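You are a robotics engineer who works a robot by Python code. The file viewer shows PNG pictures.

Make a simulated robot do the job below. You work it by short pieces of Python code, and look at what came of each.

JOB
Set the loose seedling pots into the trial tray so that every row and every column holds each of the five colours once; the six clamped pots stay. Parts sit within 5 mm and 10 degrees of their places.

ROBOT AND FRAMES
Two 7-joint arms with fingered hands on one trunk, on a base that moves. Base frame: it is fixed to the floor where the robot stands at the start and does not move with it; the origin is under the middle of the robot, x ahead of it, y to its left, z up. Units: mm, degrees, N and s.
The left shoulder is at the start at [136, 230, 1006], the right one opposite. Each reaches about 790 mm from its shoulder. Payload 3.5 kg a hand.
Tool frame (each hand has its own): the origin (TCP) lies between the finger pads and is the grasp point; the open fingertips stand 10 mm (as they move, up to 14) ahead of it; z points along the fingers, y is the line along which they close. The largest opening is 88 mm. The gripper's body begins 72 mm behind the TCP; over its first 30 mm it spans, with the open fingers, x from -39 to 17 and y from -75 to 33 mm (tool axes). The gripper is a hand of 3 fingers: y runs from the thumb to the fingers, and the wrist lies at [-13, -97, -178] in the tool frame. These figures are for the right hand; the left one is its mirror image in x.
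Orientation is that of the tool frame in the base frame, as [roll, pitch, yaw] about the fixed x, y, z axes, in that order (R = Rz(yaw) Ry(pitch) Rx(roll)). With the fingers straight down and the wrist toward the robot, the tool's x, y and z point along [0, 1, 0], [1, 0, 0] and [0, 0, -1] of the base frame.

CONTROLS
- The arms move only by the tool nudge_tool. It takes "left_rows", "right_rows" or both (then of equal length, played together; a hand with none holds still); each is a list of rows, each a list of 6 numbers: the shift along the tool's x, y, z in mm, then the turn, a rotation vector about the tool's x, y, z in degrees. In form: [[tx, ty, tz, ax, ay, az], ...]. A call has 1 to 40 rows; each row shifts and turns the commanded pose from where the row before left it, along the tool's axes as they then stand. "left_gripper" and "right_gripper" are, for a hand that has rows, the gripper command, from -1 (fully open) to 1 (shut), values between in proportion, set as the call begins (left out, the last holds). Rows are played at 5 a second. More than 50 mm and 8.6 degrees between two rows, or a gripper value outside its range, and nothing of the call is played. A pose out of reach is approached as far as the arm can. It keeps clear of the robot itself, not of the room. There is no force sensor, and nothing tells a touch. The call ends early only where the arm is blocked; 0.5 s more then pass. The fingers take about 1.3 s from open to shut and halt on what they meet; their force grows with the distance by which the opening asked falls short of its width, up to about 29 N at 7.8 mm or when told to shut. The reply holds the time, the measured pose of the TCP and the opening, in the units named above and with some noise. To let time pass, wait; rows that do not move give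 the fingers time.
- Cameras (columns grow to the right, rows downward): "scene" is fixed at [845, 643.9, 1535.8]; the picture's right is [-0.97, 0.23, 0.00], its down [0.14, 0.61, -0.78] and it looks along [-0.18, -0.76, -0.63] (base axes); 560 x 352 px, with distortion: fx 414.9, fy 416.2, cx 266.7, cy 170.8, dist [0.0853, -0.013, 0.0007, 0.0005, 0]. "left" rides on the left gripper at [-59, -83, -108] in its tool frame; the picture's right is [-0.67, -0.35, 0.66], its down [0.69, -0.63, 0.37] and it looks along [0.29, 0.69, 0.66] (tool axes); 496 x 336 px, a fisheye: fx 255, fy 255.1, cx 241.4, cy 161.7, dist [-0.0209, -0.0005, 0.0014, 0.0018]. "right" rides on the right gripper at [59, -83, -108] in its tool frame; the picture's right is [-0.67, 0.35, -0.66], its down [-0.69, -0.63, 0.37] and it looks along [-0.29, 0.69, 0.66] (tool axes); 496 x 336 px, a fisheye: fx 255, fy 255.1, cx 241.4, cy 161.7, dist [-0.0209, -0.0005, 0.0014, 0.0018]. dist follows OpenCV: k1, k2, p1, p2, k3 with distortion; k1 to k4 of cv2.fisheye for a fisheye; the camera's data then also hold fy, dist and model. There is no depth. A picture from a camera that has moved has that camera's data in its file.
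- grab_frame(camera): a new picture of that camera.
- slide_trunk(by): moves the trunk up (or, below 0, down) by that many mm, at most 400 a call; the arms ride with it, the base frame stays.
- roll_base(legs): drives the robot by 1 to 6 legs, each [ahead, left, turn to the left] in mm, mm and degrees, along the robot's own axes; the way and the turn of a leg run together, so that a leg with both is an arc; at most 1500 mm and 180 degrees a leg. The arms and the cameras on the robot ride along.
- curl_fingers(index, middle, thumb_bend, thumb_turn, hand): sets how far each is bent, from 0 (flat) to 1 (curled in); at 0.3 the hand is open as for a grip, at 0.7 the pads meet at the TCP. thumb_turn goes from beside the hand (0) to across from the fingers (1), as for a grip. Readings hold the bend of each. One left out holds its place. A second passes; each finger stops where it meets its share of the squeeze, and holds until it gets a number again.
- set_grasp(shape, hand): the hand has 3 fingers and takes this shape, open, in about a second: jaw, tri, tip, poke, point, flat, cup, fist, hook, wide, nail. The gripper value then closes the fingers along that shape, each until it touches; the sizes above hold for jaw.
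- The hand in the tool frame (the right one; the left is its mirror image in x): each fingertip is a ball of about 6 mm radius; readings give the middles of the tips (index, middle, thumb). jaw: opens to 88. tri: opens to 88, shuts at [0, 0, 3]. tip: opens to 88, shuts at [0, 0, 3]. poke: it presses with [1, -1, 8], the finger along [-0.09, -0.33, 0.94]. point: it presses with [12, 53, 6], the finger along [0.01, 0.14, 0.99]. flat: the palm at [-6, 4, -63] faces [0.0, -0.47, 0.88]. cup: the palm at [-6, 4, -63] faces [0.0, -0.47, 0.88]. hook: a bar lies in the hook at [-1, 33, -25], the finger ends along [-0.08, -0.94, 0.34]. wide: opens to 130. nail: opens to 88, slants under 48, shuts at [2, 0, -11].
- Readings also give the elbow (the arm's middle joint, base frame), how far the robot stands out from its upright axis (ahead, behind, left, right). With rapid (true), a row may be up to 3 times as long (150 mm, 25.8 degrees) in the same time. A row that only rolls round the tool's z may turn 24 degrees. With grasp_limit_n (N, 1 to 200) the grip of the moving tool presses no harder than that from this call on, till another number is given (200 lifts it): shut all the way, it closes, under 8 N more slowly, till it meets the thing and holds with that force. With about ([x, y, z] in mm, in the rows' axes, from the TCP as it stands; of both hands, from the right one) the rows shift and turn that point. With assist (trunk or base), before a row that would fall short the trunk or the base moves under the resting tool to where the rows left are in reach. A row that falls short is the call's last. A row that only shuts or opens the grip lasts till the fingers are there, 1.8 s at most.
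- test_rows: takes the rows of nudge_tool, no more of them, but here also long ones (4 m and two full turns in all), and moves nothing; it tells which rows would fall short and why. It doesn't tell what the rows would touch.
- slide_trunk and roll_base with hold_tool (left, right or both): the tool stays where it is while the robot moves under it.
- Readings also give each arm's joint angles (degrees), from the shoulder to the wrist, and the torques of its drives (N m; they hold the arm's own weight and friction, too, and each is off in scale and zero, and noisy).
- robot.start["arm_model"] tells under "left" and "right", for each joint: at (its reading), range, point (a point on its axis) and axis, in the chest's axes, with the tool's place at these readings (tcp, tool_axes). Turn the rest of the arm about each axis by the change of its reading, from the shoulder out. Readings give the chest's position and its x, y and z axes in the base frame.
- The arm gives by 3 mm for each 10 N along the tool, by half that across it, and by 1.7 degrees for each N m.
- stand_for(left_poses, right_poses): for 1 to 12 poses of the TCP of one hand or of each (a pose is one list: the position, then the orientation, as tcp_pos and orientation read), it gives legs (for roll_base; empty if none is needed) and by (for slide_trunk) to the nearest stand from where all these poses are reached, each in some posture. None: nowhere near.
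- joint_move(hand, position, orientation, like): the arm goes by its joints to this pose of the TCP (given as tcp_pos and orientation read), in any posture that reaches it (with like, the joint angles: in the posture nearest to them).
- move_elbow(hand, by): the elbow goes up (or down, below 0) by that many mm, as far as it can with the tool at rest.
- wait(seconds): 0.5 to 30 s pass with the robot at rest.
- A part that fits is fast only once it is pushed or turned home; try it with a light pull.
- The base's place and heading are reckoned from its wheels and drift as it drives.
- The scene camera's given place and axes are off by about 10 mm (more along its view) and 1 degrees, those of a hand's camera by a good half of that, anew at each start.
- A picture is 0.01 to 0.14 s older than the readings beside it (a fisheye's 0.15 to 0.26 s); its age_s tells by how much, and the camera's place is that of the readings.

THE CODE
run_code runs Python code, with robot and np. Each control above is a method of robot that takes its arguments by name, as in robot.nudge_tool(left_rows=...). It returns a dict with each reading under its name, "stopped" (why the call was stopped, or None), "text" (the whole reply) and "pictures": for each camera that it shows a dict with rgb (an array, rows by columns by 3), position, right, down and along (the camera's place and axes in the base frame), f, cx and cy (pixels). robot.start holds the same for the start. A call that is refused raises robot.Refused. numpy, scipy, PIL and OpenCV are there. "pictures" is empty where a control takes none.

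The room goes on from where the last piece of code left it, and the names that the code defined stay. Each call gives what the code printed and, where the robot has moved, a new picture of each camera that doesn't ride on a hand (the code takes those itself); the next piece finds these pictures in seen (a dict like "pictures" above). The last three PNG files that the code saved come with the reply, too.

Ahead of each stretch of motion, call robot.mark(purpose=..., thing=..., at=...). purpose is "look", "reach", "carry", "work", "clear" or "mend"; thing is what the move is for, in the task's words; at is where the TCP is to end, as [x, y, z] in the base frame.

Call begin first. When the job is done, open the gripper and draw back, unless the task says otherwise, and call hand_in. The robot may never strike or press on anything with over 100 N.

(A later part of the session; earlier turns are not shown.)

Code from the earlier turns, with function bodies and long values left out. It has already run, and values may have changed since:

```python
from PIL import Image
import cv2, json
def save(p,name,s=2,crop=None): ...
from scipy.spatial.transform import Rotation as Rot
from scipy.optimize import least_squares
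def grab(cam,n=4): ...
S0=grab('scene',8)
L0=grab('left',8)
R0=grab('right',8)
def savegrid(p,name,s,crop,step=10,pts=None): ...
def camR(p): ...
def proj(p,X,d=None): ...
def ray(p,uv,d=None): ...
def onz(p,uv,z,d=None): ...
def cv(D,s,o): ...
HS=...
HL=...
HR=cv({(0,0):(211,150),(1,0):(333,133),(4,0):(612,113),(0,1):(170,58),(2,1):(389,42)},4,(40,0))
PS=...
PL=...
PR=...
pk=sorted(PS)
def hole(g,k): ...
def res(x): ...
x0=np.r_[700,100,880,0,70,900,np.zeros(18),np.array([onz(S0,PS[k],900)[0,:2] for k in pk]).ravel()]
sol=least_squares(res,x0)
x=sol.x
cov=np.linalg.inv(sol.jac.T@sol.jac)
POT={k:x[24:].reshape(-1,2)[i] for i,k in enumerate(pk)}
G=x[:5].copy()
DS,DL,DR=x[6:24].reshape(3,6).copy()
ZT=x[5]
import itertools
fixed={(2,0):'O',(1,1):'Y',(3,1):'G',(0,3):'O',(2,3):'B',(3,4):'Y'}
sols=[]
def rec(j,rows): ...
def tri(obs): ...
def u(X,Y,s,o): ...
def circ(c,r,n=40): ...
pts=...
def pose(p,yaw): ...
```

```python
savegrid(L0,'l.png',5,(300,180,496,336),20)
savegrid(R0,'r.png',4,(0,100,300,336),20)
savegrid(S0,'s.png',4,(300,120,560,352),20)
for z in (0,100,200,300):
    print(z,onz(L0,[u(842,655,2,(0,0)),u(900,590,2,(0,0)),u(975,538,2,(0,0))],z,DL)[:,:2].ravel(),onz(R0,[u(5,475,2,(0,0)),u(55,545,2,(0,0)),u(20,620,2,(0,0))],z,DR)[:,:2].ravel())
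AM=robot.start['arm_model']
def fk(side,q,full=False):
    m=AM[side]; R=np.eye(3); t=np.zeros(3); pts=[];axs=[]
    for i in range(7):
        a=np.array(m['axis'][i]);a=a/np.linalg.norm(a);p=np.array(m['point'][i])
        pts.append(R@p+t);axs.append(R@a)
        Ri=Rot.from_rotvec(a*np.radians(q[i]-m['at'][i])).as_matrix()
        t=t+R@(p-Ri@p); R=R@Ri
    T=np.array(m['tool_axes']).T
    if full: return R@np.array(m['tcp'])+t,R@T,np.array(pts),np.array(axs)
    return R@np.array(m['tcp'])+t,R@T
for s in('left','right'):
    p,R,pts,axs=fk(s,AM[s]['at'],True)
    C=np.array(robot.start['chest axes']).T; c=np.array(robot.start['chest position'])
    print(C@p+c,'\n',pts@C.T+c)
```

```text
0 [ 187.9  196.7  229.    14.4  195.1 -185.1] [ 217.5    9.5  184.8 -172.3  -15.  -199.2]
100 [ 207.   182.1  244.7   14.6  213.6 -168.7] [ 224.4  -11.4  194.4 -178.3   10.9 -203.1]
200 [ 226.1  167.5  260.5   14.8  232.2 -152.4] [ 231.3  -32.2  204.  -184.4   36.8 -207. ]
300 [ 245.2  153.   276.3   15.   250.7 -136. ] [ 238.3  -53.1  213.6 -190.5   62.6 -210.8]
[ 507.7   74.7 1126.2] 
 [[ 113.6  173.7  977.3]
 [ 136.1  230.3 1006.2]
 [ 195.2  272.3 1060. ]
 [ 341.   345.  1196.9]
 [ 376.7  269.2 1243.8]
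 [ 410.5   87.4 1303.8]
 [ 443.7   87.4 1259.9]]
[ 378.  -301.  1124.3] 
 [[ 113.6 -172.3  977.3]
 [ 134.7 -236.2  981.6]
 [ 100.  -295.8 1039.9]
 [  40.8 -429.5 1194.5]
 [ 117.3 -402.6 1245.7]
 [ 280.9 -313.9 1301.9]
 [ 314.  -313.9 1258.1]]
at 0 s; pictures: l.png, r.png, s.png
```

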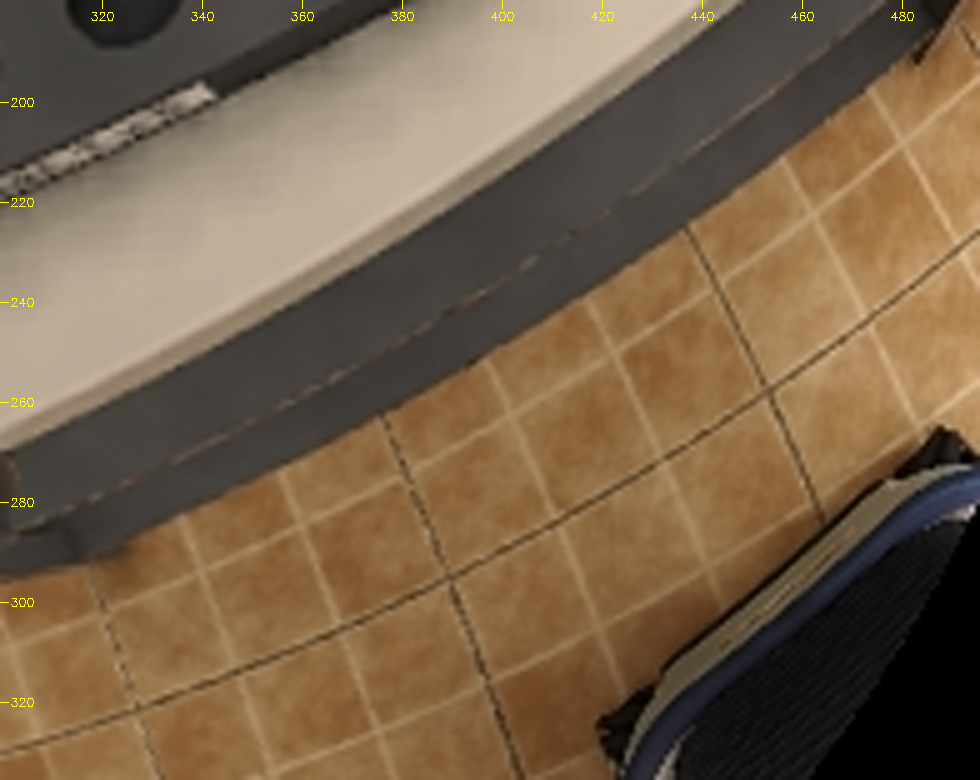

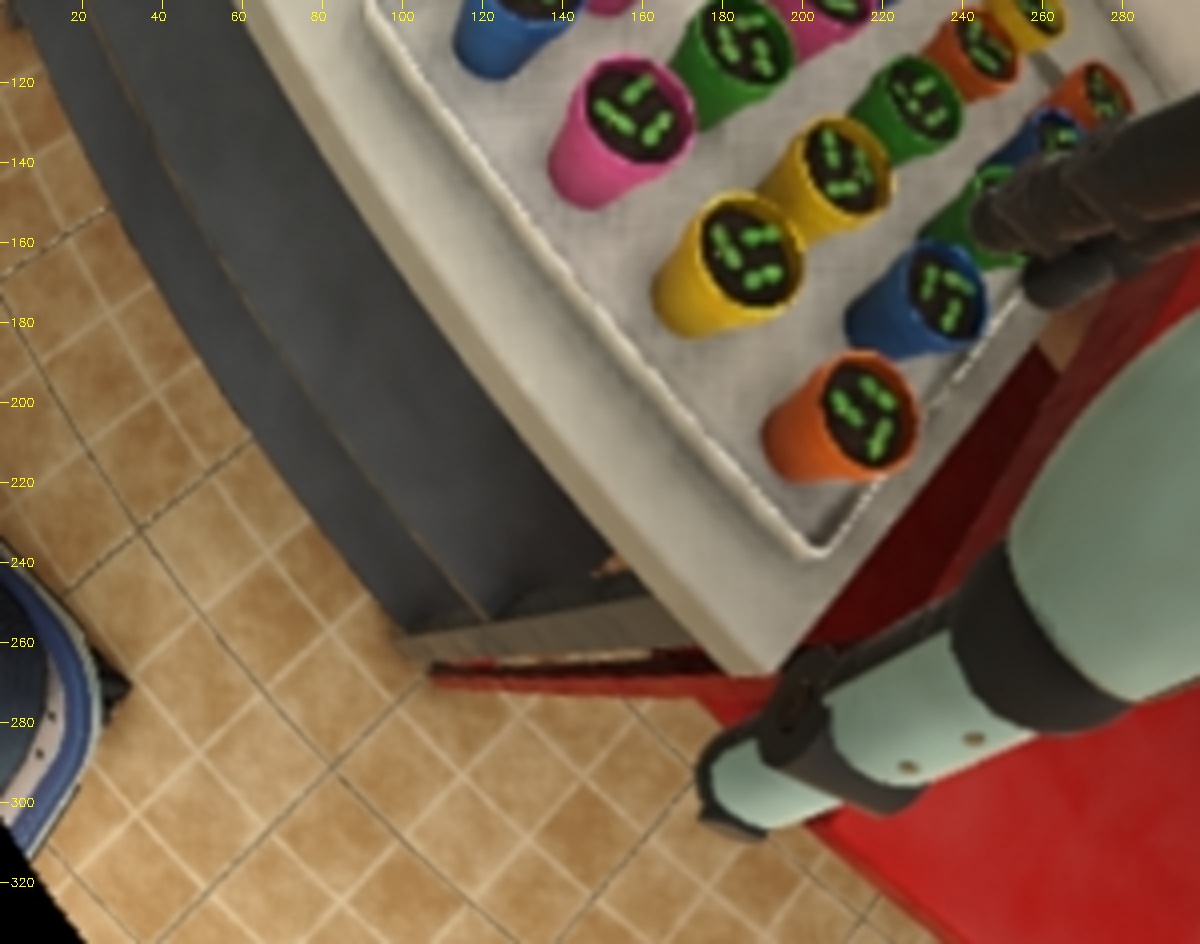

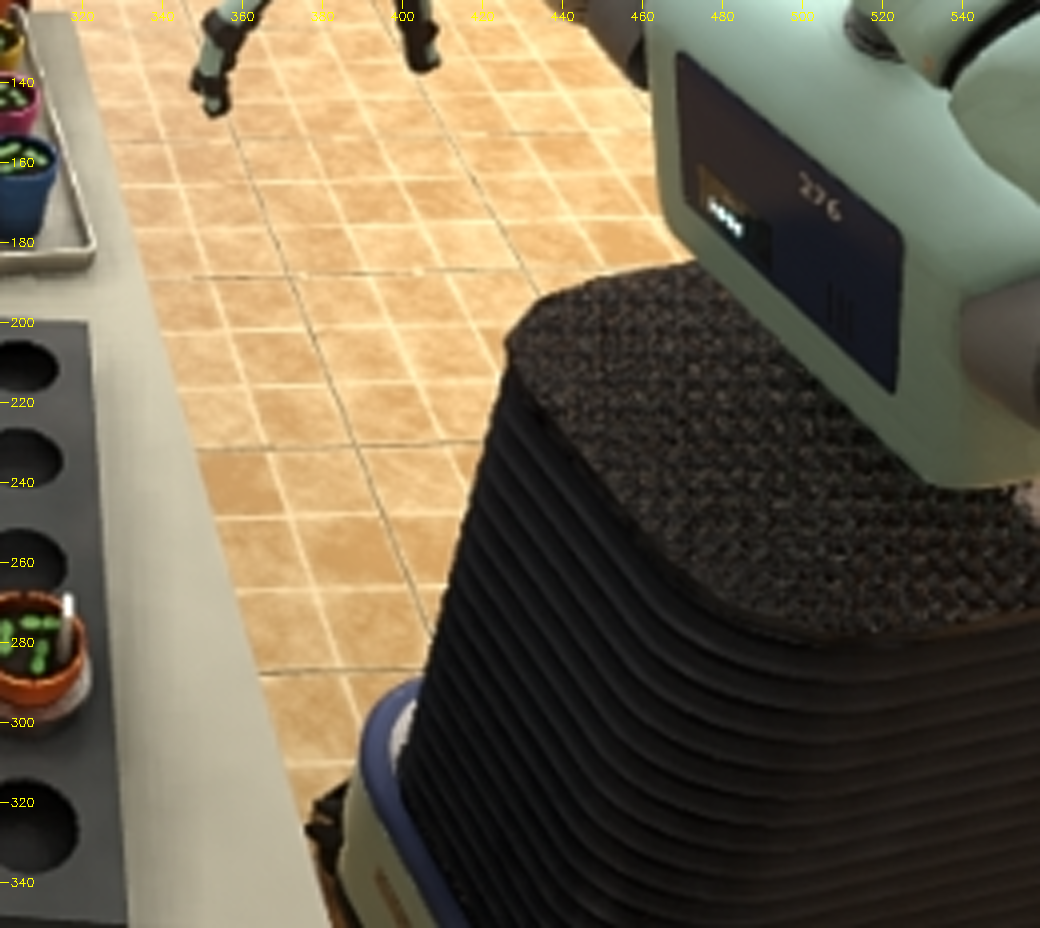

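```python
print('feet',onz(R0,[u(400,650,4,(0,100)),u(432,675,4,(0,100))],0,DR),onz(L0,[u(920,60,5,(300,180))],0,DL))
print('red corner',tri([(S0,u(838,246,2.5,(0,0)),DS),(R0,u(790,810,4,(0,100)),DR)]))
for z in (900,915,930,945): 
    print(z,'S',onz(S0,[u(838,246,2.5,(0,0)),u(770,20,2.5,(0,0)),u(400,257,2.5,(0,0))],z,DS)[:,:2].ravel(),'R',onz(R0,[u(805,828,4,(0,100)),u(945,940,4,(0,100)),u(960,585,4,(0,100)),u(1050,380,4,(0,100))],z,DR)[:,:2].ravel())
C0=np.array(robot.start['chest axes']).T; c0=np.array(robot.start['chest position'])
def Rz(a): return Rot.from_euler('z',a,degrees=True).as_matrix()
def Rtool(h): return Rot.from_euler('xyz',[180,0,90+h],degrees=True).as_matrix()
_m={s:(np.array([np.array(a)/np.linalg.norm(a) for a in AM[s]['axis']]),np.array(AM[s]['point']),np.array(AM[s]['at']),np.array(AM[s]['tcp']),np.array(AM[s]['tool_axes']).T,np.array(AM[s]['range'])) for s in AM}
def fk(side,q):
    A,P,at,tcp,T,_=_m[side]; Rs=Rot.from_rotvec(A*np.radians(q-at)[:,None]).as_matrix()
    R=np.eye(3);t=np.zeros(3);pts=np.zeros((7,3));axs=np.zeros((7,3))
    for i in range(7):
        pts[i]=R@P[i]+t;axs[i]=R@A[i]; t=t+R@(P[i]-Rs[i]@P[i]);R=R@Rs[i]
    return R@tcp+t,R@T,pts,axs
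def ik(side,p,Rt,q,it=30,qref=None):
    q=np.array(q,float); rg=_m[side][5]
    for k in range(it):
        t,R,pts,axs=fk(side,q)
        e=np.r_[p-t,200*Rot.from_matrix(Rt@R.T).as_rotvec()]
        if np.linalg.norm(e)<.3: break
        J=np.vstack([np.cross(axs,t-pts).T,200*axs.T])
        ee=e*min(1,80/np.linalg.norm(e))
        dq=J.T@np.linalg.solve(J@J.T+25*np.eye(6),ee)
        q=np.clip(q+np.degrees(dq),rg[:,0]+2,rg[:,1]-2)
    return q,np.linalg.norm(e),pts
# max wrist reach
q=np.array(AM['right']['at']);
for e in (2,10,20,40,60,90,120,144):
    q[3]=e; _,_,pts,_=fk('right',q); print(e,np.linalg.norm(pts[5]-pts[1]),np.linalg.norm(pts[5]-pts[0]))
```

```text
feet [[ 457.  -410.3    0. ]
 [ 457.5 -457.7    0. ]] [[ 463.2 -394.6    0. ]]
red corner (array([ 376.4, -427.9,  923.8]), [np.float64(5.7), np.float64(5.7)])
900 S [  359.6  -478.2   158.8 -1395.8   904.2  -574.4] R [ 374.3 -446.   360.9 -528.4  500.9 -463.1  625.1 -463.9]
915 S [  371.3  -451.6   175.3 -1347.2   902.9  -545.4] R [ 371.1 -436.9  358.3 -515.6  491.8 -453.2  610.4 -454. ]
930 S [  382.9  -424.9   191.7 -1298.6   901.5  -516.4] R [ 367.8 -427.8  355.6 -502.7  482.7 -443.3  595.7 -444.1]
945 S [  394.6  -398.2   208.2 -1250.    900.1  -487.5] R [ 364.5 -418.7  352.9 -489.8  473.7 -433.5  580.9 -434.1]
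2 587.8994346218165 627.426340088273
10 589.7819307319501 629.6062523858916
20 588.0973414310862 628.0821999779781
40 571.3568517741996 610.9597892296389
60 537.2692211766615 575.5888048625989
90 456.02098825832365 490.9657313068048
120 343.7575587611822 374.32078598321925
144 236.7564743718339 264.48060171468484
at 0 s; pictures: none, as the robot has not moved
```

```python
def tochest(st,p,R):
    Rb=Rz(st[2]); C=Rb@C0; c=Rb@(c0+[0,0,st[3]])+[st[0],st[1],0]
    return C.T@(np.array(p)-c),C.T@R,C,c
rng=np.random.default_rng(0)
rgR=_m['right'][5]
def allsol(st,p,h,n=12):
    pc,Rc,C,c=tochest(st,p,Rtool(h)); out=[]
    for k in range(n):
        q0=np.array(AM['right']['at'])+rng.normal(size=7)*np.array([40,40,50,20,30,30,40])
        q,e,pts=ik('right',pc,Rc,np.clip(q0,rgR[:,0]+5,rgR[:,1]-5),60)
        if e<1: out.append((min((q-rgR[:,0]).min(),(rgR[:,1]-q).min()),q,C@pts[3]+c))
    return sorted(out,key=lambda t:-t[0])
T=[np.r_[POT[k],905] for k in [(0,0),(4,0),(0,3),(4,3)]]+[hole(G,k)+[0,0,22] for k in [(0,0),(4,0),(0,4),(4,4)]]
for st in [(225,80,-11,100),(225,80,-11,200),(235,130,-11,200),(235,130,-11,300)]:
    print(st)
    for p in T:
        s=allsol(st,p,30)
        print('  ',p,len(s),[ (round(a[0]),a[1].round(),a[2].round()) for a in s[:1]])
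```

```text
(225, 80, -11, 100)
   [ 561.3 -163.9  905. ] 0 []
   [ 839.2 -204.9  905. ] 6 [(54, array([  67.,   36.,  -11.,   90.,   87., -107.,   27.]), array([ 526., -333.,  934.]))]
   [ 523.6 -380.4  905. ] 12 [(16, array([-27.,  73.,  50., 128., 122., -75.,  -4.]), array([ 161., -449., 1046.]))]
   [ 809.4 -411.1  905. ] 9 [(47, array([ 69.,  70., -31.,  71., 117., -81.,  -9.]), array([ 449., -443., 1037.]))]
   [606.2 -11.8 908.5] 0 []
   [876.1 -94.1 908.5] 6 [(62, array([ 96.,  46., -62.,  82.,  93., -70.,  36.]), array([ 575., -332., 1064.]))]
   [688.5 258.2 908.5] 1 [(25, array([114.,   2., -73.,  84.,  80., -90.,  96.]), array([ 608.,  -89., 1085.]))]
   [958.4 175.9 908.5] 0 []
(225, 80, -11, 200)
   [ 561.3 -163.9  905. ] 0 []
   [ 839.2 -204.9  905. ] 6 [(58, array([ 60.,  39., -22.,  86.,  79., -85.,  16.]), array([ 496., -348., 1012.]))]
   [ 523.6 -380.4  905. ] 12 [(18, array([  -1.,   40.,   36.,  126.,  109., -107.,   -1.]), array([ 194., -369.,  964.]))]
   [ 809.4 -411.1  905. ] 8 [(64, array([ 56.,  53.,  -9.,  66.,  99., -86., -15.]), array([ 454., -407., 1045.]))]
   [606.2 -11.8 908.5] 7 [(5, array([  60.,   40.,  -57.,  139.,   63., -108.,   86.]), array([ 488., -342.,  998.]))]
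   [876.1 -94.1 908.5] 4 [(65, array([ 88.,  42., -67.,  78.,  83., -57.,  32.]), array([ 570., -325., 1117.]))]
   [688.5 258.2 908.5] 4 [(22, array([112.,  -1., -89.,  80.,  70., -74.,  99.]), array([ 603.,  -78., 1162.]))]
   [958.4 175.9 908.5] 0 []
(235, 130, -11, 200)
   [ 561.3 -163.9  905. ] 1 [(2, array([-64., 120.,  50., 142.,  32., -32.,  75.]), array([ 357., -408., 1262.]))]
   [ 839.2 -204.9  905. ] 6 [(59, array([ 60.,  49., -26.,  85.,  87., -78.,  11.]), array([ 487., -336., 1037.]))]
   [ 523.6 -380.4  905. ] 12 [(29, array([-20.,  65.,  33., 115., 115., -71., -23.]), array([ 165., -384., 1094.]))]
   [ 809.4 -411.1  905. ] 8 [(54, array([ 59.,  59., -16.,  56., 109., -82., -25.]), array([ 462., -373., 1074.]))]
   [606.2 -11.8 908.5] 0 []
   [876.1 -94.1 908.5] 6 [(63, array([ 75.,  42., -46.,  81.,  81., -70.,  24.]), array([ 548., -293., 1066.]))]
   [688.5 258.2 908.5] 3 [(31, array([104.,   8., -85.,  94.,  67., -83., 101.]), array([ 622.,  -84., 1137.]))]
   [958.4 175.9 908.5] 0 []
(235, 130, -11, 300)
   [ 561.3 -163.9  905. ] 12 [(10, array([   6.,  -10.,   21.,  134.,   69., -120.,  -14.]), array([261., -72., 982.]))]
   [ 839.2 -204.9  905. ] 9 [(69, array([ 75.,  57., -72.,  75.,  95., -36.,  -0.]), array([ 511., -348., 1195.]))]
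   [ 523.6 -380.4  905. ] 7 [(37, array([   5.,   26.,   40.,  107.,  101., -112.,  -24.]), array([ 230., -262., 1016.]))]
   [ 809.4 -411.1  905. ] 12 [(39, array([  70.,   24.,   65.,   41.,   37., -100.,  -54.]), array([ 542., -258., 1120.]))]
   [606.2 -11.8 908.5] 8 [(13, array([ 24.,  31., -38., 131.,  43., -90.,  44.]), array([ 333., -267., 1008.]))]
   [876.1 -94.1 908.5] 8 [(64, array([ 76.,  41., -64.,  70.,  78., -47.,  17.]), array([ 553., -282., 1160.]))]
   [688.5 258.2 908.5] 4 [(25, array([ 80.,   2., -80.,  83.,  46., -81.,  88.]), array([ 573.,  -84., 1117.]))]
   [958.4 175.9 908.5] 0 []
at 0 s; pictures: none, as the robot has not moved
```

```python
def allsol(side,st,p,h,n=10):
    rg=_m[side][5]
    pc,Rc,C,c=tochest(st,p,Rtool(h)); out=[]
    for k in range(n):
        q0=np.array([70,45,-50,90,80,-70,30.])+rng.normal(size=7)*np.array([30,25,40,15,25,25,30])
        q,e,pts=ik(side,pc,Rc,np.clip(q0,rg[:,0]+5,rg[:,1]-5),50)
        if e<1: out.append((min((q-rg[:,0]).min(),(rg[:,1]-q).min()),q,C@pts[3]+c))
    return sorted(out,key=lambda t:-t[0])
COL={(0,0):'B',(1,0):'P',(3,0):'P',(4,0):'G',(0,1):'P',(1,1):'G',(2,1):'P',(3,1):'B',(4,1):'P',(0,2):'Y',(1,2):'Y',(2,2):'G',(3,2):'O',(4,2):'Y',(0,3):'O',(1,3):'B',(2,3):'G',(3,3):'B',(4,3):'O'}
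SOL=sols[0]
def wd(side,st,p,h):
    w=np.array(p)+Rtool(h)@np.array([-13 if side=='right' else 13,-97,-178])
    s=Rz(st[2])@np.array([135,-232 if side=='right' else 232,995+st[3]])+[st[0],st[1],0]
    return np.linalg.norm(w-s)
for st in [(195,-70,-11,250)]:
  for side,hs,ht in(('right',36,28),('left',-54,-62),('left',-54,28),('right',-54,-62)):
    print(st,side,hs,ht)
    for j in range(4,-1,-1): print('  ',' '.join('%s%3d'%(SOL[j][i],wd(side,st,hole(G,(i,j))+[0,0,26],ht)) if (i,j) not in fixed else '  --' for i in range(5)))
    for b in range(4): print('      ',' '.join('%s%3d'%(COL[a,b],wd(side,st,[*POT[a,b],911],hs)) if (a,b) in COL else '  --' for a in range(5)))
```

```text
(195, -70, -11, 250) right 36 28
   P636 O657 G685   -- B757
     -- G594   -- P661 Y703
   G506 B532 Y566 O607 P652
   B444   -- P511   -- O605
   Y384 P418   -- B509 G563
       B275 P327   -- P448 G512
       P252 G308 P370 B434 P501
       Y248 Y304 G366 O432 Y498
       O261 B318 G377 B441 O505
(195, -70, -11, 250) left -54 -62
   P388 O430 G479   -- B589
     -- G386   -- P497 Y558
   G298 B351 Y409 O470 P534
   B269   -- P388   -- O518
   Y258 P317   -- B446 G512
       B297 P343   -- P454 G514
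       P347 G386 P433 B486 P545
       Y401 Y435 G477 O527 Y580
       O465 B492 G529 B574 O621
(195, -70, -11, 250) left -54 28
   P287 O338 G394   -- B518
     -- G312   -- P436 Y502
   G243 B301 Y364 O428 P495
   B250   -- P368   -- O498
   Y275 P327   -- B447 G511
       B297 P343   -- P454 G514
       P347 G386 P433 B486 P545
       Y401 Y435 G477 O527 Y580
       O465 B492 G529 B574 O621
(195, -70, -11, 250) right -54 -62
   P763 O779 G801   -- B860
     -- G713   -- P766 Y801
   G628 B647 Y674 O706 P744
   B562   -- P613   -- O689
   Y497 P521   -- B593 G637
       B348 P388   -- P489 G546
       P300 G345 P399 B456 P517
       Y263 Y313 G370 O432 Y496
       O233 B294 G354 B419 O484
at 0 s; pictures: none, as the robot has not moved
```

```python
for st in [(200,-15,0,230),(205,-10,-5,230)]:
  for side,hs,ht in(('right',36,28),('left',-54,-62),('left',-54,28)):
    print(st,side,hs,ht)
    for j in range(4,-1,-1): print('  ',' '.join('%s%3d'%(SOL[j][i],wd(side,st,hole(G,(i,j))+[0,0,26],ht)) if (i,j) not in fixed else '  --' for i in range(5)))
    if ht!=28 or side=='right':
      for b in range(4): print('      ',' '.join('%s%3d'%(COL[a,b],wd(side,st,[*POT[a,b],911],hs)) if (a,b) in COL else '  --' for a in range(5)))
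print('shelf edge',[onz(L0,[u(0,572,5,(300,180)),u(450,385,5,(300,180)),u(880,88,5,(300,180))],z,DL)[:,:2].ravel() for z in (0,100,200)])
```

```text
(200, -15, 0, 230) right 36 28
   P542 O563 G592   -- B669
     -- G500   -- P572 Y617
   G412 B440 Y476 O520 P569
   B351   -- P424   -- O526
   Y294 P331   -- B432 G490
       B207 P262   -- P389 G454
       P206 G262 P323 B388 P455
       Y228 Y278 G337 O400 Y465
       O269 B313 G365 B424 O484
(200, -15, 0, 230) left -54 -62
   P371 O424 G482   -- B606
     -- G392   -- P519 Y584
   G309 B371 Y436 O503 P570
   B298   -- P429   -- O565
   Y305 P368   -- B500 G568
       B371 P416   -- P525 G583
       P425 G465 P511 B563 P620
       Y482 Y516 G559 O608 Y659
       O547 B575 G613 B658 O703
(200, -15, 0, 230) left -54 28
   P294 O355 G420   -- B553
     -- G346   -- P479 Y547
   G288 B350 Y416 O482 P550
   B310   -- P431   -- O562
   Y345 P399   -- B518 G582
(205, -10, -5, 230) right 36 28
   P555 O577 G607   -- B685
     -- G515   -- P588 Y633
   G426 B455 Y492 O536 P585
   B365   -- P440   -- O542
   Y308 P346   -- B448 G506
       B219 P276   -- P403 G469
       P216 G273 P336 B401 P469
       Y235 Y287 G347 O411 Y477
       O272 B319 G374 B434 O495
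(205, -10, -5, 230) left -54 -62
   P353 O404 G461   -- B583
     -- G370   -- P495 Y560
   G287 B348 Y412 O478 P545
   B276   -- P405   -- O540
   Y282 P344   -- B476 G543
       B353 P396   -- P502 G560
       P409 G446 P491 B541 P597
       Y467 Y499 G540 O587 Y638
       O534 B560 G595 B638 O683
(205, -10, -5, 230) left -54 28
   P272 O332 G396   -- B528
     -- G322   -- P454 Y522
   G266 B327 Y391 O458 P525
   B289   -- P408   -- O537
   Y327 P378   -- B496 G558
shelf edge [array([ 686.5,  630.9,  567.6,  139.7,  476.6, -346.6]), array([ 665.2,  581.1,  556. ,  129.7,  472.3, -317.2]), array([ 643.9,  531.4,  544.3,  119.8,  468.1, -287.7])]
at 0 s; pictures: none, as the robot has not moved
```

```python
def show(r):
    print('stopped',r['stopped'],'t',r['clock'])
    for s in('left','right'):
        print(s,r[s+'_tcp_pos'],r[s+'_orientation'],'w',r[s+'_width'],'q',r[s+'_joint angles'],'el',r[s+'_elbow'])
robot.mark(purpose='reach',thing='loose seedling pots',at=[722,18,1122])
r=robot.slide_trunk(by=250,hold_tool='left'); print(r['text'])
L1=grab('left',4); R1=grab('right',4); r1=r
save(L1,'l.png');save(R1,'r.png')
```

```text
clock: 4.4
left_tcp_pos: [510.9, 72.6, 1122.8]
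left_orientation: [-179.7, -0.1, 90.0]
left_width: 87.6
left_shape: jaw
left_bend: [0.3, 0.3, 0.3, 0.97]
left_fingertips: [[-4.8, 49.4, 2.0], [9.0, 50.7, 2.8], [0.1, -50.4, 1.7]]
left_joint angles: [95.3, 49.1, -81.4, 106.2, 89.2, -89.8, 109.5]
left_joint torques: [10.06, 3.4, 9.03, -1.56, -0.35, -0.01, 0.11]
left_elbow: [312.7, 351.9, 1332.2]
right_tcp_pos: [382.8, -302.6, 1372.0]
right_orientation: [-180.0, -0.1, 90.0]
right_width: 87.5
right_shape: jaw
right_bend: [0.3, 0.3, 0.3, 0.97]
right_fingertips: [[5.8, 49.1, 2.0], [-8.5, 50.0, 3.2], [0.1, -50.6, 2.0]]
right_joint angles: [14.2, 141.5, 13.7, 107.2, 150.3, -72.9, 49.2]
right_joint torques: [3.06, 4.74, 3.68, -4.17, -0.11, 0.25, 0.04]
right_elbow: [21.2, -421.9, 1503.3]
trunk travel left (down, up): [-334.0, 120.0]
robot x, y, heading: [1.1, 1.7, -0.0]
stands out: [575.0, 230.0, 416.0, 499.0]
chest position: [-15.8, -0.7, 1259.4]
chest axes: [[0.9991, 0.0, -0.0422], [0.0, 1.0, 0.0008], [0.0422, -0.0008, 0.9991]]
at 4 s; pictures: scene, l.png, r.png
```

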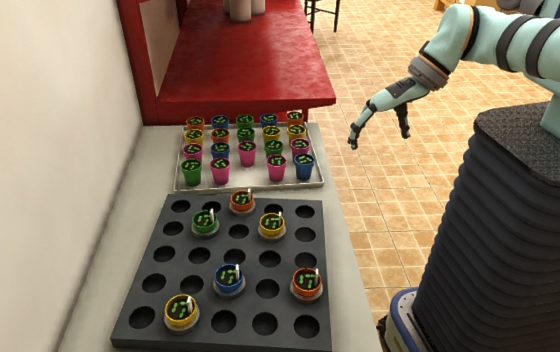

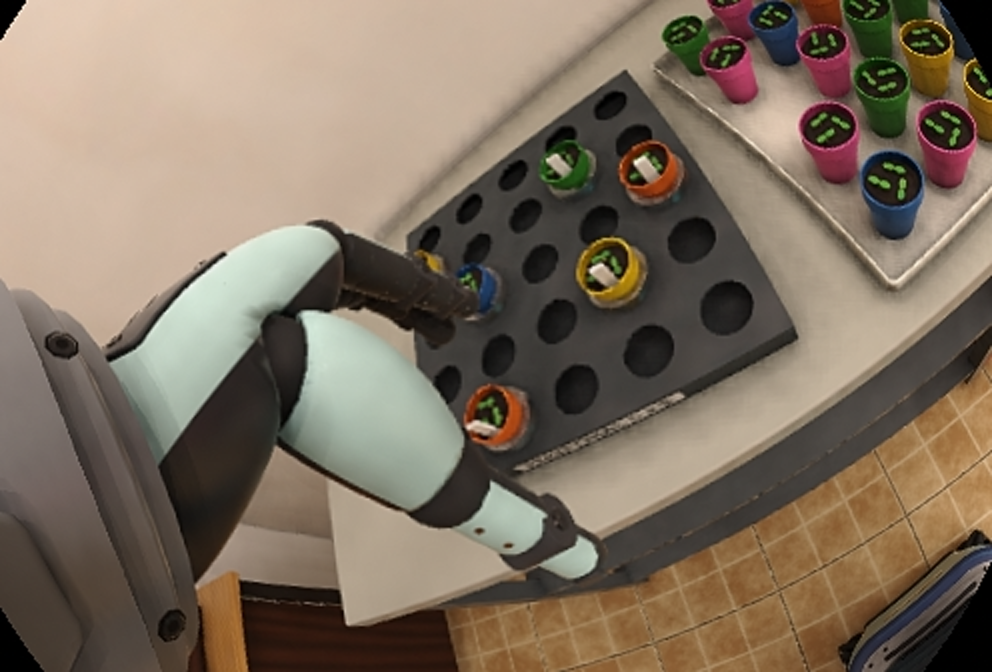

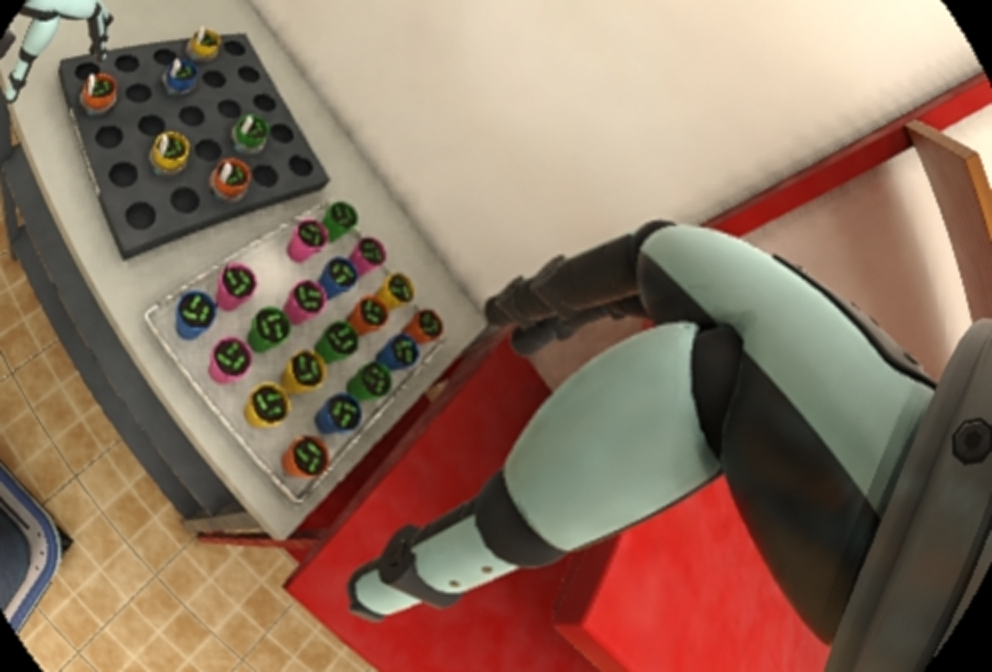

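```python
savegrid(R1,'r.png',4,(190,20,496,336),20)
savegrid(R0,'r0.png',4,(190,20,496,336),20)
print(R1['position'])
for z in (925,1000,1100,1200,1300): print(z,onz(R1,[u(555,622,2,(0,0)),u(590,540,2,(0,0)),u(620,672,2,(0,0)),u(285,585,2,(0,0))],z,DR)[:,:2].ravel())
print('corner',tri([(S0,u(838,246,2.5,(0,0)),DS),(R1,u(287,586,2,(0,0)),DR)]))
Image.fromarray(cv2.resize(seen['scene']['rgb'][:130,90:380],None,fx=4,fy=4,interpolation=cv2.INTER_CUBIC)).save('s.png')
```

```text
[ 299.8 -243.4 1478.6]
925 [  532.4  -845.5   701.5  -868.1   508.9 -1062.2   376.9  -434.2]
1000 [ 501.3 -764.2  647.4 -783.7  481.  -951.4  366.9 -408.8]
1100 [ 459.8 -655.7  575.3 -671.1  443.7 -803.7  353.6 -374.8]
1200 [ 418.3 -547.3  503.2 -558.6  406.5 -656.   340.2 -340.8]
1300 [ 376.8 -438.8  431.1 -446.   369.3 -508.3  326.9 -306.8]
corner (array([ 377.5, -437.5,  922.9]), [np.float64(0.0), np.float64(0.0)])
at 4 s; pictures: r.png, r0.png, s.png
```

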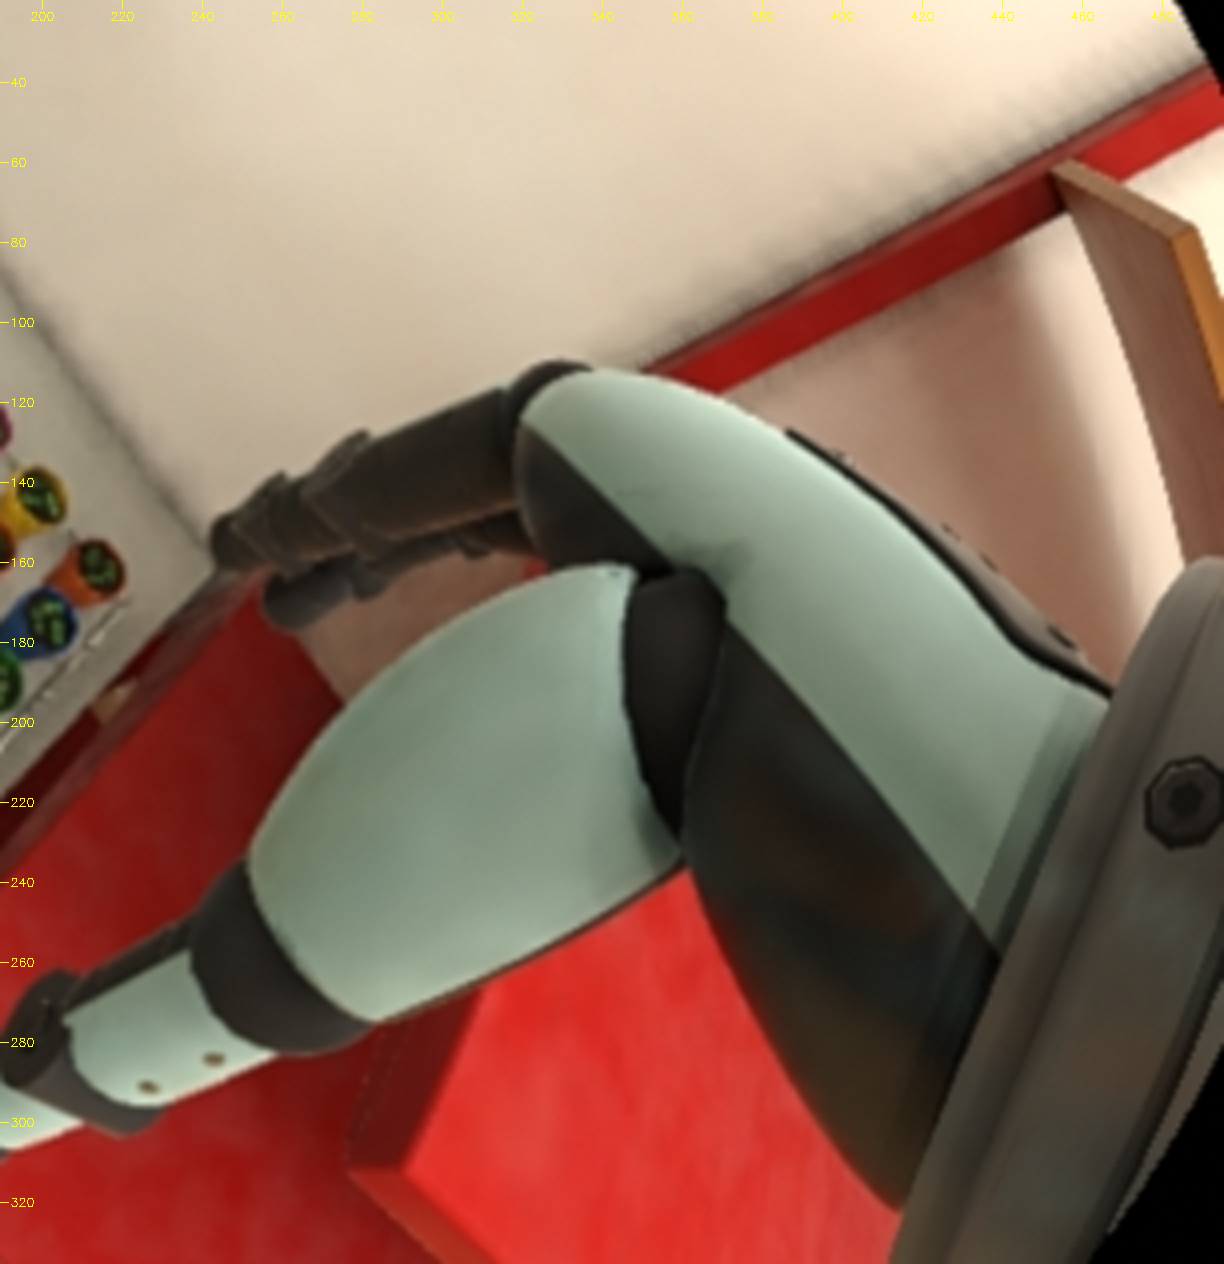

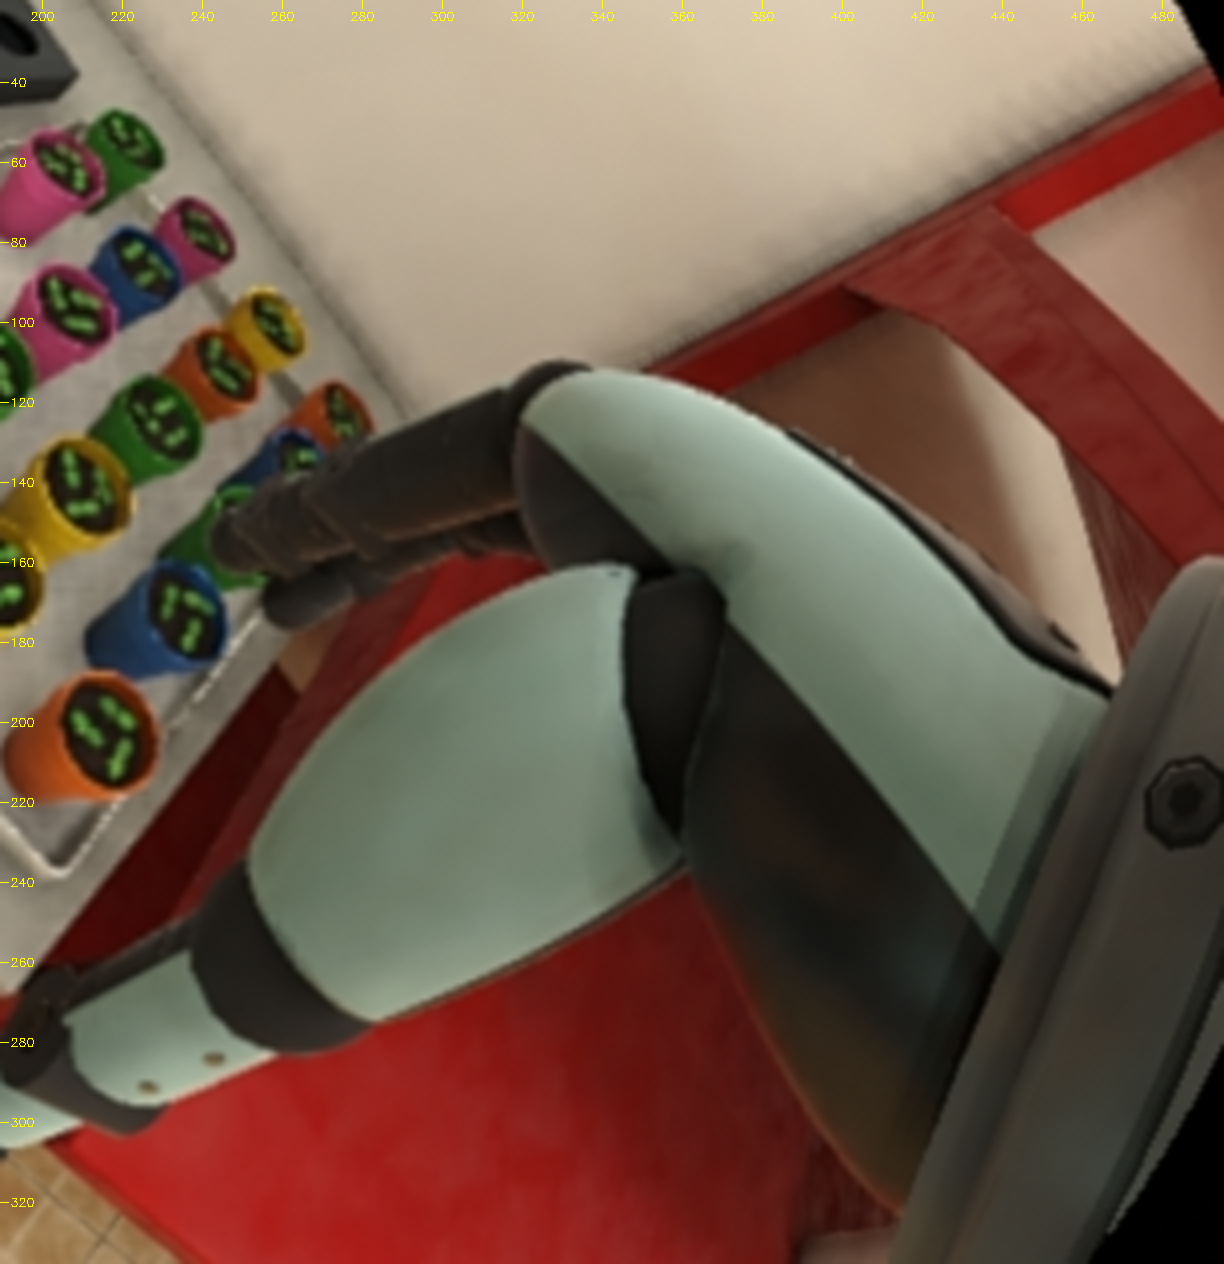

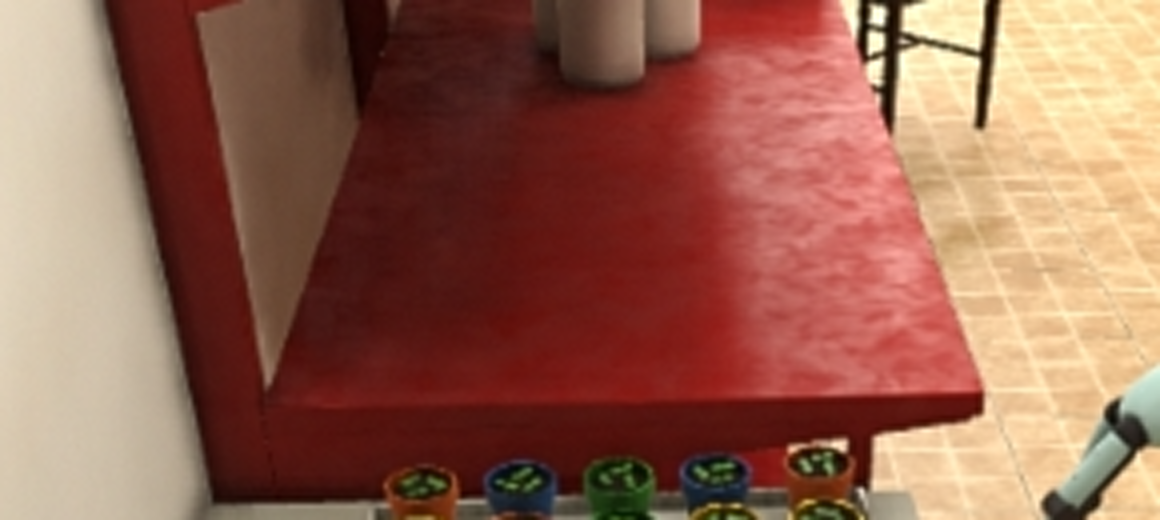

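```python
def onplane(p,uv,d,n,off):
    c,v=ray(p,uv,d); t=(off-c@n)/(v@n); return c+v*t[:,None]
n=np.array([.19,.982,0]); off=np.array([377.5,-437.5,0])@n
print(onplane(R0,[u(*q,4,(190,20)) for q in [(843,288),(1055,437),(1180,562),(990,205),(1220,420)]],DR,n,off))
print(onplane(R1,[u(*q,4,(190,20)) for q in [(350,1168),(405,1170),(378,1025),(485,985),(1050,175),(1175,240)]],DR,n,off))
print('bellows',[onz(seen['scene'],[(477,115),(500,160)],z,DS)[:,:2].ravel() for z in (900,950,1000)])
def ortho(p,d,z,xr,yr,s):
    xs=np.arange(xr[1],xr[0],-s); ys=np.arange(yr[1],yr[0],-s)
    X,Y=np.meshgrid(xs,ys,indexing='ij'); P=np.c_[X.ravel(),Y.ravel(),np.full(X.size,z)]
    uv=proj(p,P,d).reshape(*X.shape,2).astype(np.float32)
    uv[(((P-p['position'])@p['along'])<0).reshape(X.shape)]=-10
    return cv2.remap(p['rgb'],uv[...,0],uv[...,1],cv2.INTER_CUBIC)
im=ortho(L1,DL,0,(-300,1500),(-600,1800),2)
for x in range(-200,1500,200):
    for y in range(-400,1800,200):
        q=(int((1800-y)/2),int((1500-x)/2)); cv2.circle(im,q,2,(0,255,255),-1); cv2.putText(im,'%d,%d'%(x,y),q,0,.35,(0,255,255),1)
Image.fromarray(im).save('o.png')
savegrid(L1,'l.png',4,(60,200,330,336),20)
```

```text
[[ 920.4 -542.5 1204.7]
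 [ 611.4 -482.8 1266.8]
 [ 513.  -463.7 1281.5]
 [ 930.7 -544.5 1323.9]
 [ 571.2 -475.  1322.2]]
[[ 375.1 -437.  1301.9]
 [ 374.9 -437.  1319.4]
 [ 424.6 -446.6 1286.3]
 [ 434.9 -448.6 1319.4]
 [ 922.6 -543.  1622.4]
 [ 726.2 -505.  1627. ]]
bellows [array([  -3. , -278.4,   79.5,  -68.1]), array([  64.8, -205.4,  140.7,  -11.9]), array([ 132.6, -132.4,  201.9,   44.3])]
at 4 s; pictures: o.png, l.png
```

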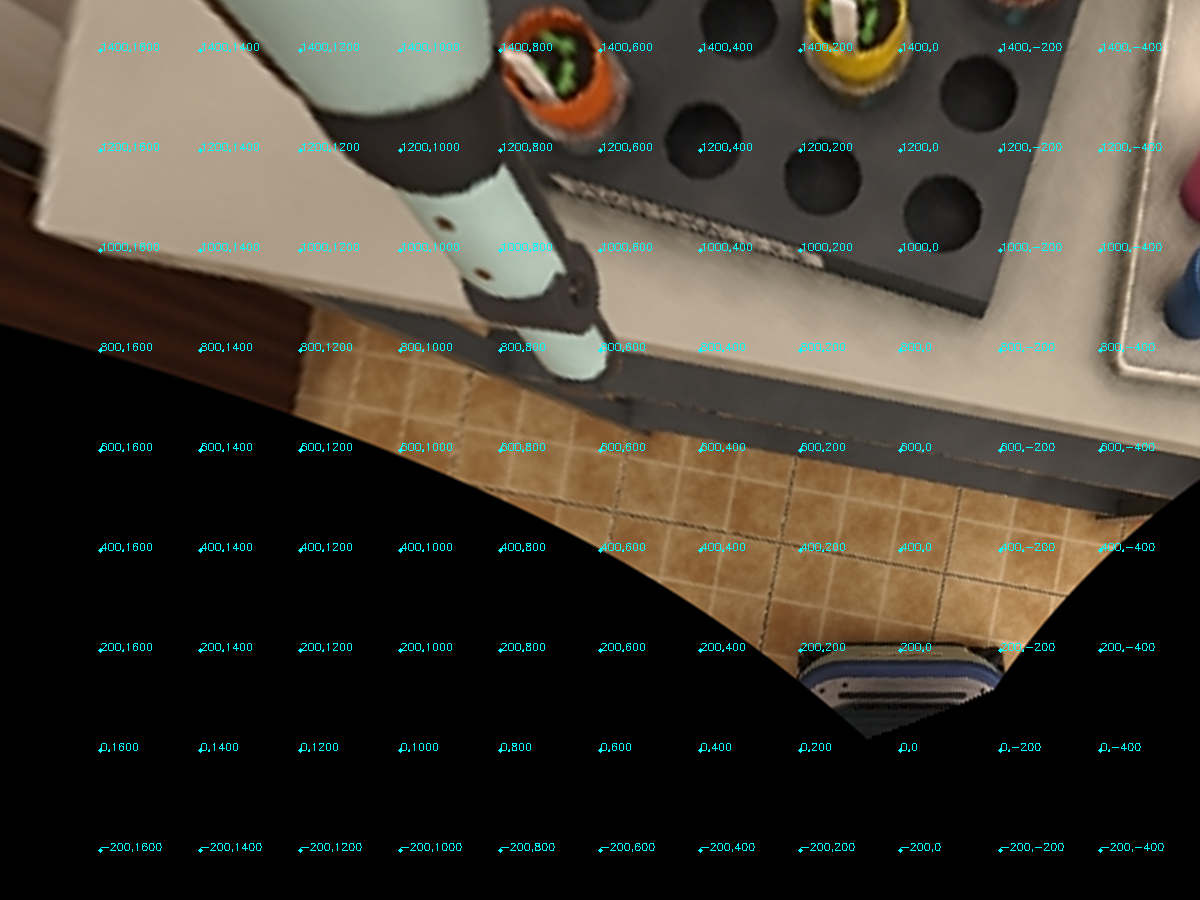

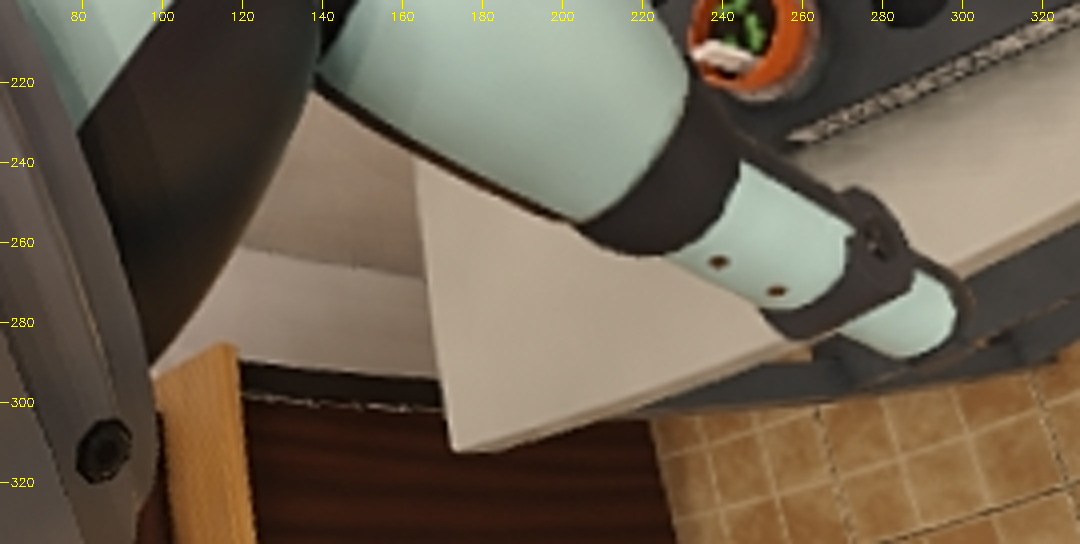

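```python
robot.mark(purpose='reach',thing='loose seedling pots',at=[667,-63,1372])
r=robot.roll_base(legs=[[284,238,0]]); print(r['text'])
L2=grab('left',4); R2=grab('right',4); r2=r
save(L2,'l.png');save(R2,'r.png')
```

```text
clock: 7.4
left_tcp_pos: [796.6, 314.1, 1124.4]
left_orientation: [-179.7, 0.0, 90.1]
left_width: 87.6
left_shape: jaw
left_bend: [0.3, 0.3, 0.3, 0.97]
left_fingertips: [[-4.8, 49.4, 2.0], [9.0, 50.7, 2.8], [0.1, -50.4, 1.7]]
left_joint angles: [95.4, 49.2, -81.4, 106.2, 89.2, -89.8, 109.5]
left_joint torques: [10.05, 3.69, 8.66, -0.81, -0.4, -0.03, 0.15]
left_elbow: [599.8, 595.6, 1336.4]
right_tcp_pos: [667.3, -60.0, 1371.1]
right_orientation: [-180.0, 0.0, 90.1]
right_width: 87.5
right_shape: jaw
right_bend: [0.3, 0.3, 0.3, 0.97]
right_fingertips: [[5.8, 49.1, 2.0], [-8.5, 50.0, 3.2], [0.1, -50.6, 2.0]]
right_joint angles: [14.4, 141.5, 13.7, 107.1, 150.3, -73.0, 49.2]
right_joint torques: [3.22, 4.26, 3.44, -4.02, -0.18, 0.14, 0.1]
right_elbow: [305.4, -182.8, 1500.1]
trunk travel left (down, up): [-334.0, 121.0]
robot x, y, heading: [285.0, 237.6, 0.3]
stands out: [577.0, 233.0, 417.0, 498.0]
chest position: [269.6, 238.4, 1259.1]
chest axes: [[0.9991, 0.0017, -0.043], [-0.0017, 1.0, 0.0], [0.043, 0.0, 0.9991]]
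at 7 s; pictures: scene, l.png, r.png
```

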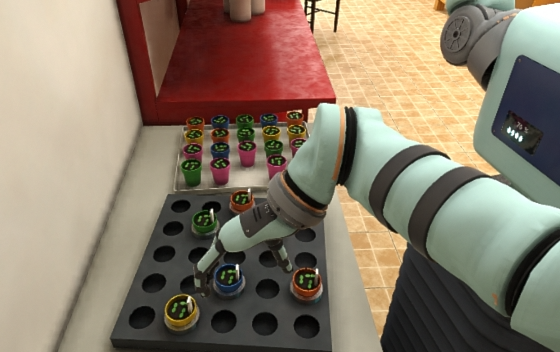

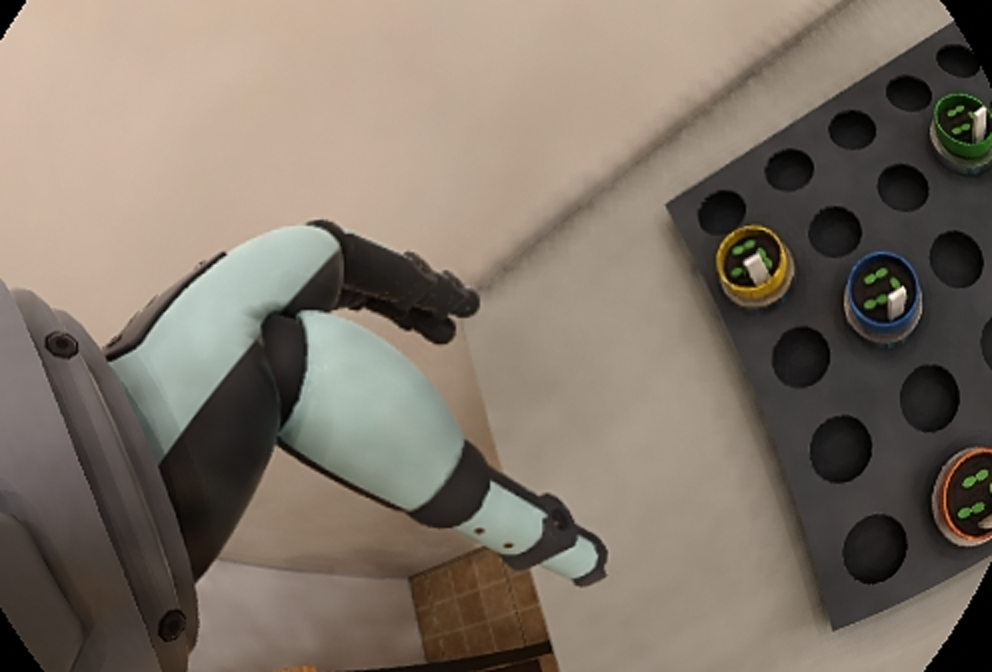

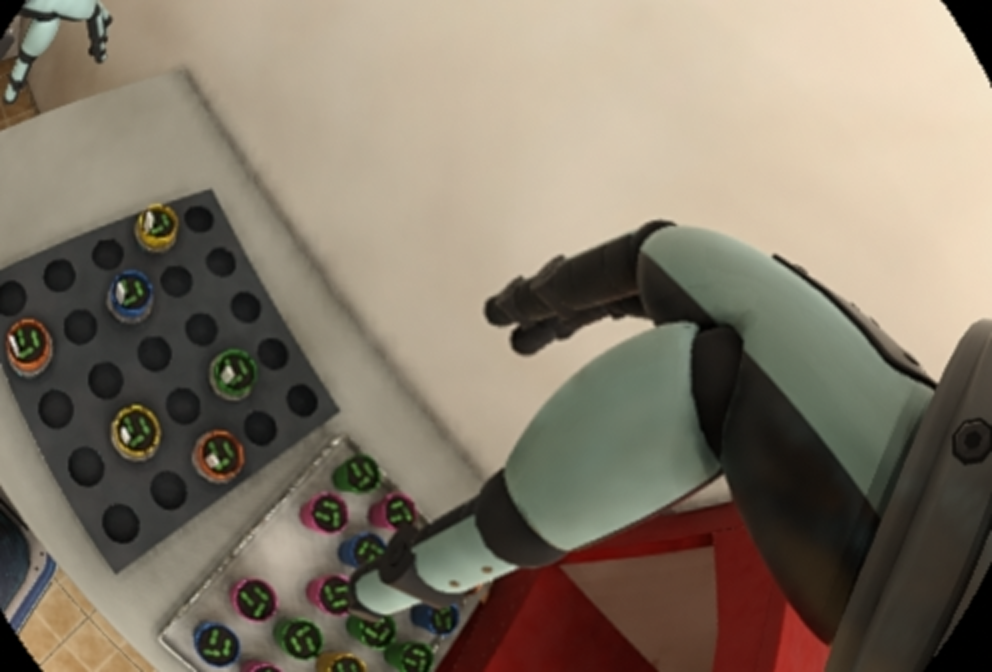

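```python
from scipy.spatial.transform import Slerp
def Rori(o): return Rot.from_euler('xyz',o,degrees=True).as_matrix()
def meas(r,s='right'): return np.array(r[s+'_tcp_pos'],float),Rori(r[s+'_orientation'])
ps=[robot.grab_frame(camera='right')['pictures']['right'] for i in range(5)]
print([p['position'] for p in ps],[np.round(p['along'],4).tolist() for p in ps])
CMD={s:meas(r2,s) for s in('left','right')}
def torows(start,poses):
    p,R=start; rows=[]
    for p2,R2_ in poses:
        rows.append([float(v) for v in np.r_[R.T@(p2-p),np.degrees(Rot.from_matrix(R.T@R2_).as_rotvec())]]); p,R=p2,R2_
    return rows
def line(start,p1,R1_,n,ease=True):
    p0,R0_=start; s=np.arange(1,n+1)/n
    if ease: s=.5*s+.5*(1-np.cos(np.pi*s))/2
    sl=Slerp([0,1],Rot.from_matrix([R0_,R1_]))
    return [(p0+(np.array(p1)-p0)*t,sl(min(t,1)).as_matrix()) for t in s]
pl=line(CMD['left'],[655,520,1200],Rtool(-60),12); pr=line(CMD['right'],[561,-164,990],Rtool(36),12)
rl,rr=torows(CMD['left'],pl),torows(CMD['right'],pr)
print(np.abs(np.linalg.norm(np.array(rr)[:,:3],axis=1)).max())
t=robot.test_rows(left_rows=rl,right_rows=rr); print(t['text']); print(t.keys())
t=robot.test_rows(right_rows=rr+[[0,0,40,0,0,0]]*2); print(t['text'])
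```

```text
[array([ 584.5,   -3.2, 1479.1]), array([ 584.5,   -3.2, 1479.1]), array([ 584.5,   -3.2, 1479.1]), array([ 584.5,   -3.2, 1479.1]), array([ 584.5,   -3.2, 1479.1])] [[0.6955, -0.2816, -0.6611], [0.6955, -0.2816, -0.6611], [0.6955, -0.2816, -0.6611], [0.6955, -0.2816, -0.6611], [0.6955, -0.2816, -0.6611]]
43.51526278637814
every row is in reach
left fingertips at the last pose, as now bent (base frame): [[673.0, 475.0, 1198.0], [686.0, 481.0, 1197.0], [628.0, 563.0, 1198.0]]
right fingertips at the last pose, as now bent (base frame): [[597.0, -133.0, 990.0], [606.0, -144.0, 989.0], [520.0, -196.0, 991.0]]
dict_keys(['stopped', 'text', 'every row is in reach', 'left fingertips at the last pose, as now bent (base frame)', 'right fingertips at the last pose, as now bent (base frame)', 'pictures'])
every row is in reach
right fingertips at the last pose, as now bent (base frame): [[597.0, -133.0, 910.0], [606.0, -144.0, 909.0], [520.0, -195.0, 911.0]]
at 7 s; pictures: scene
```

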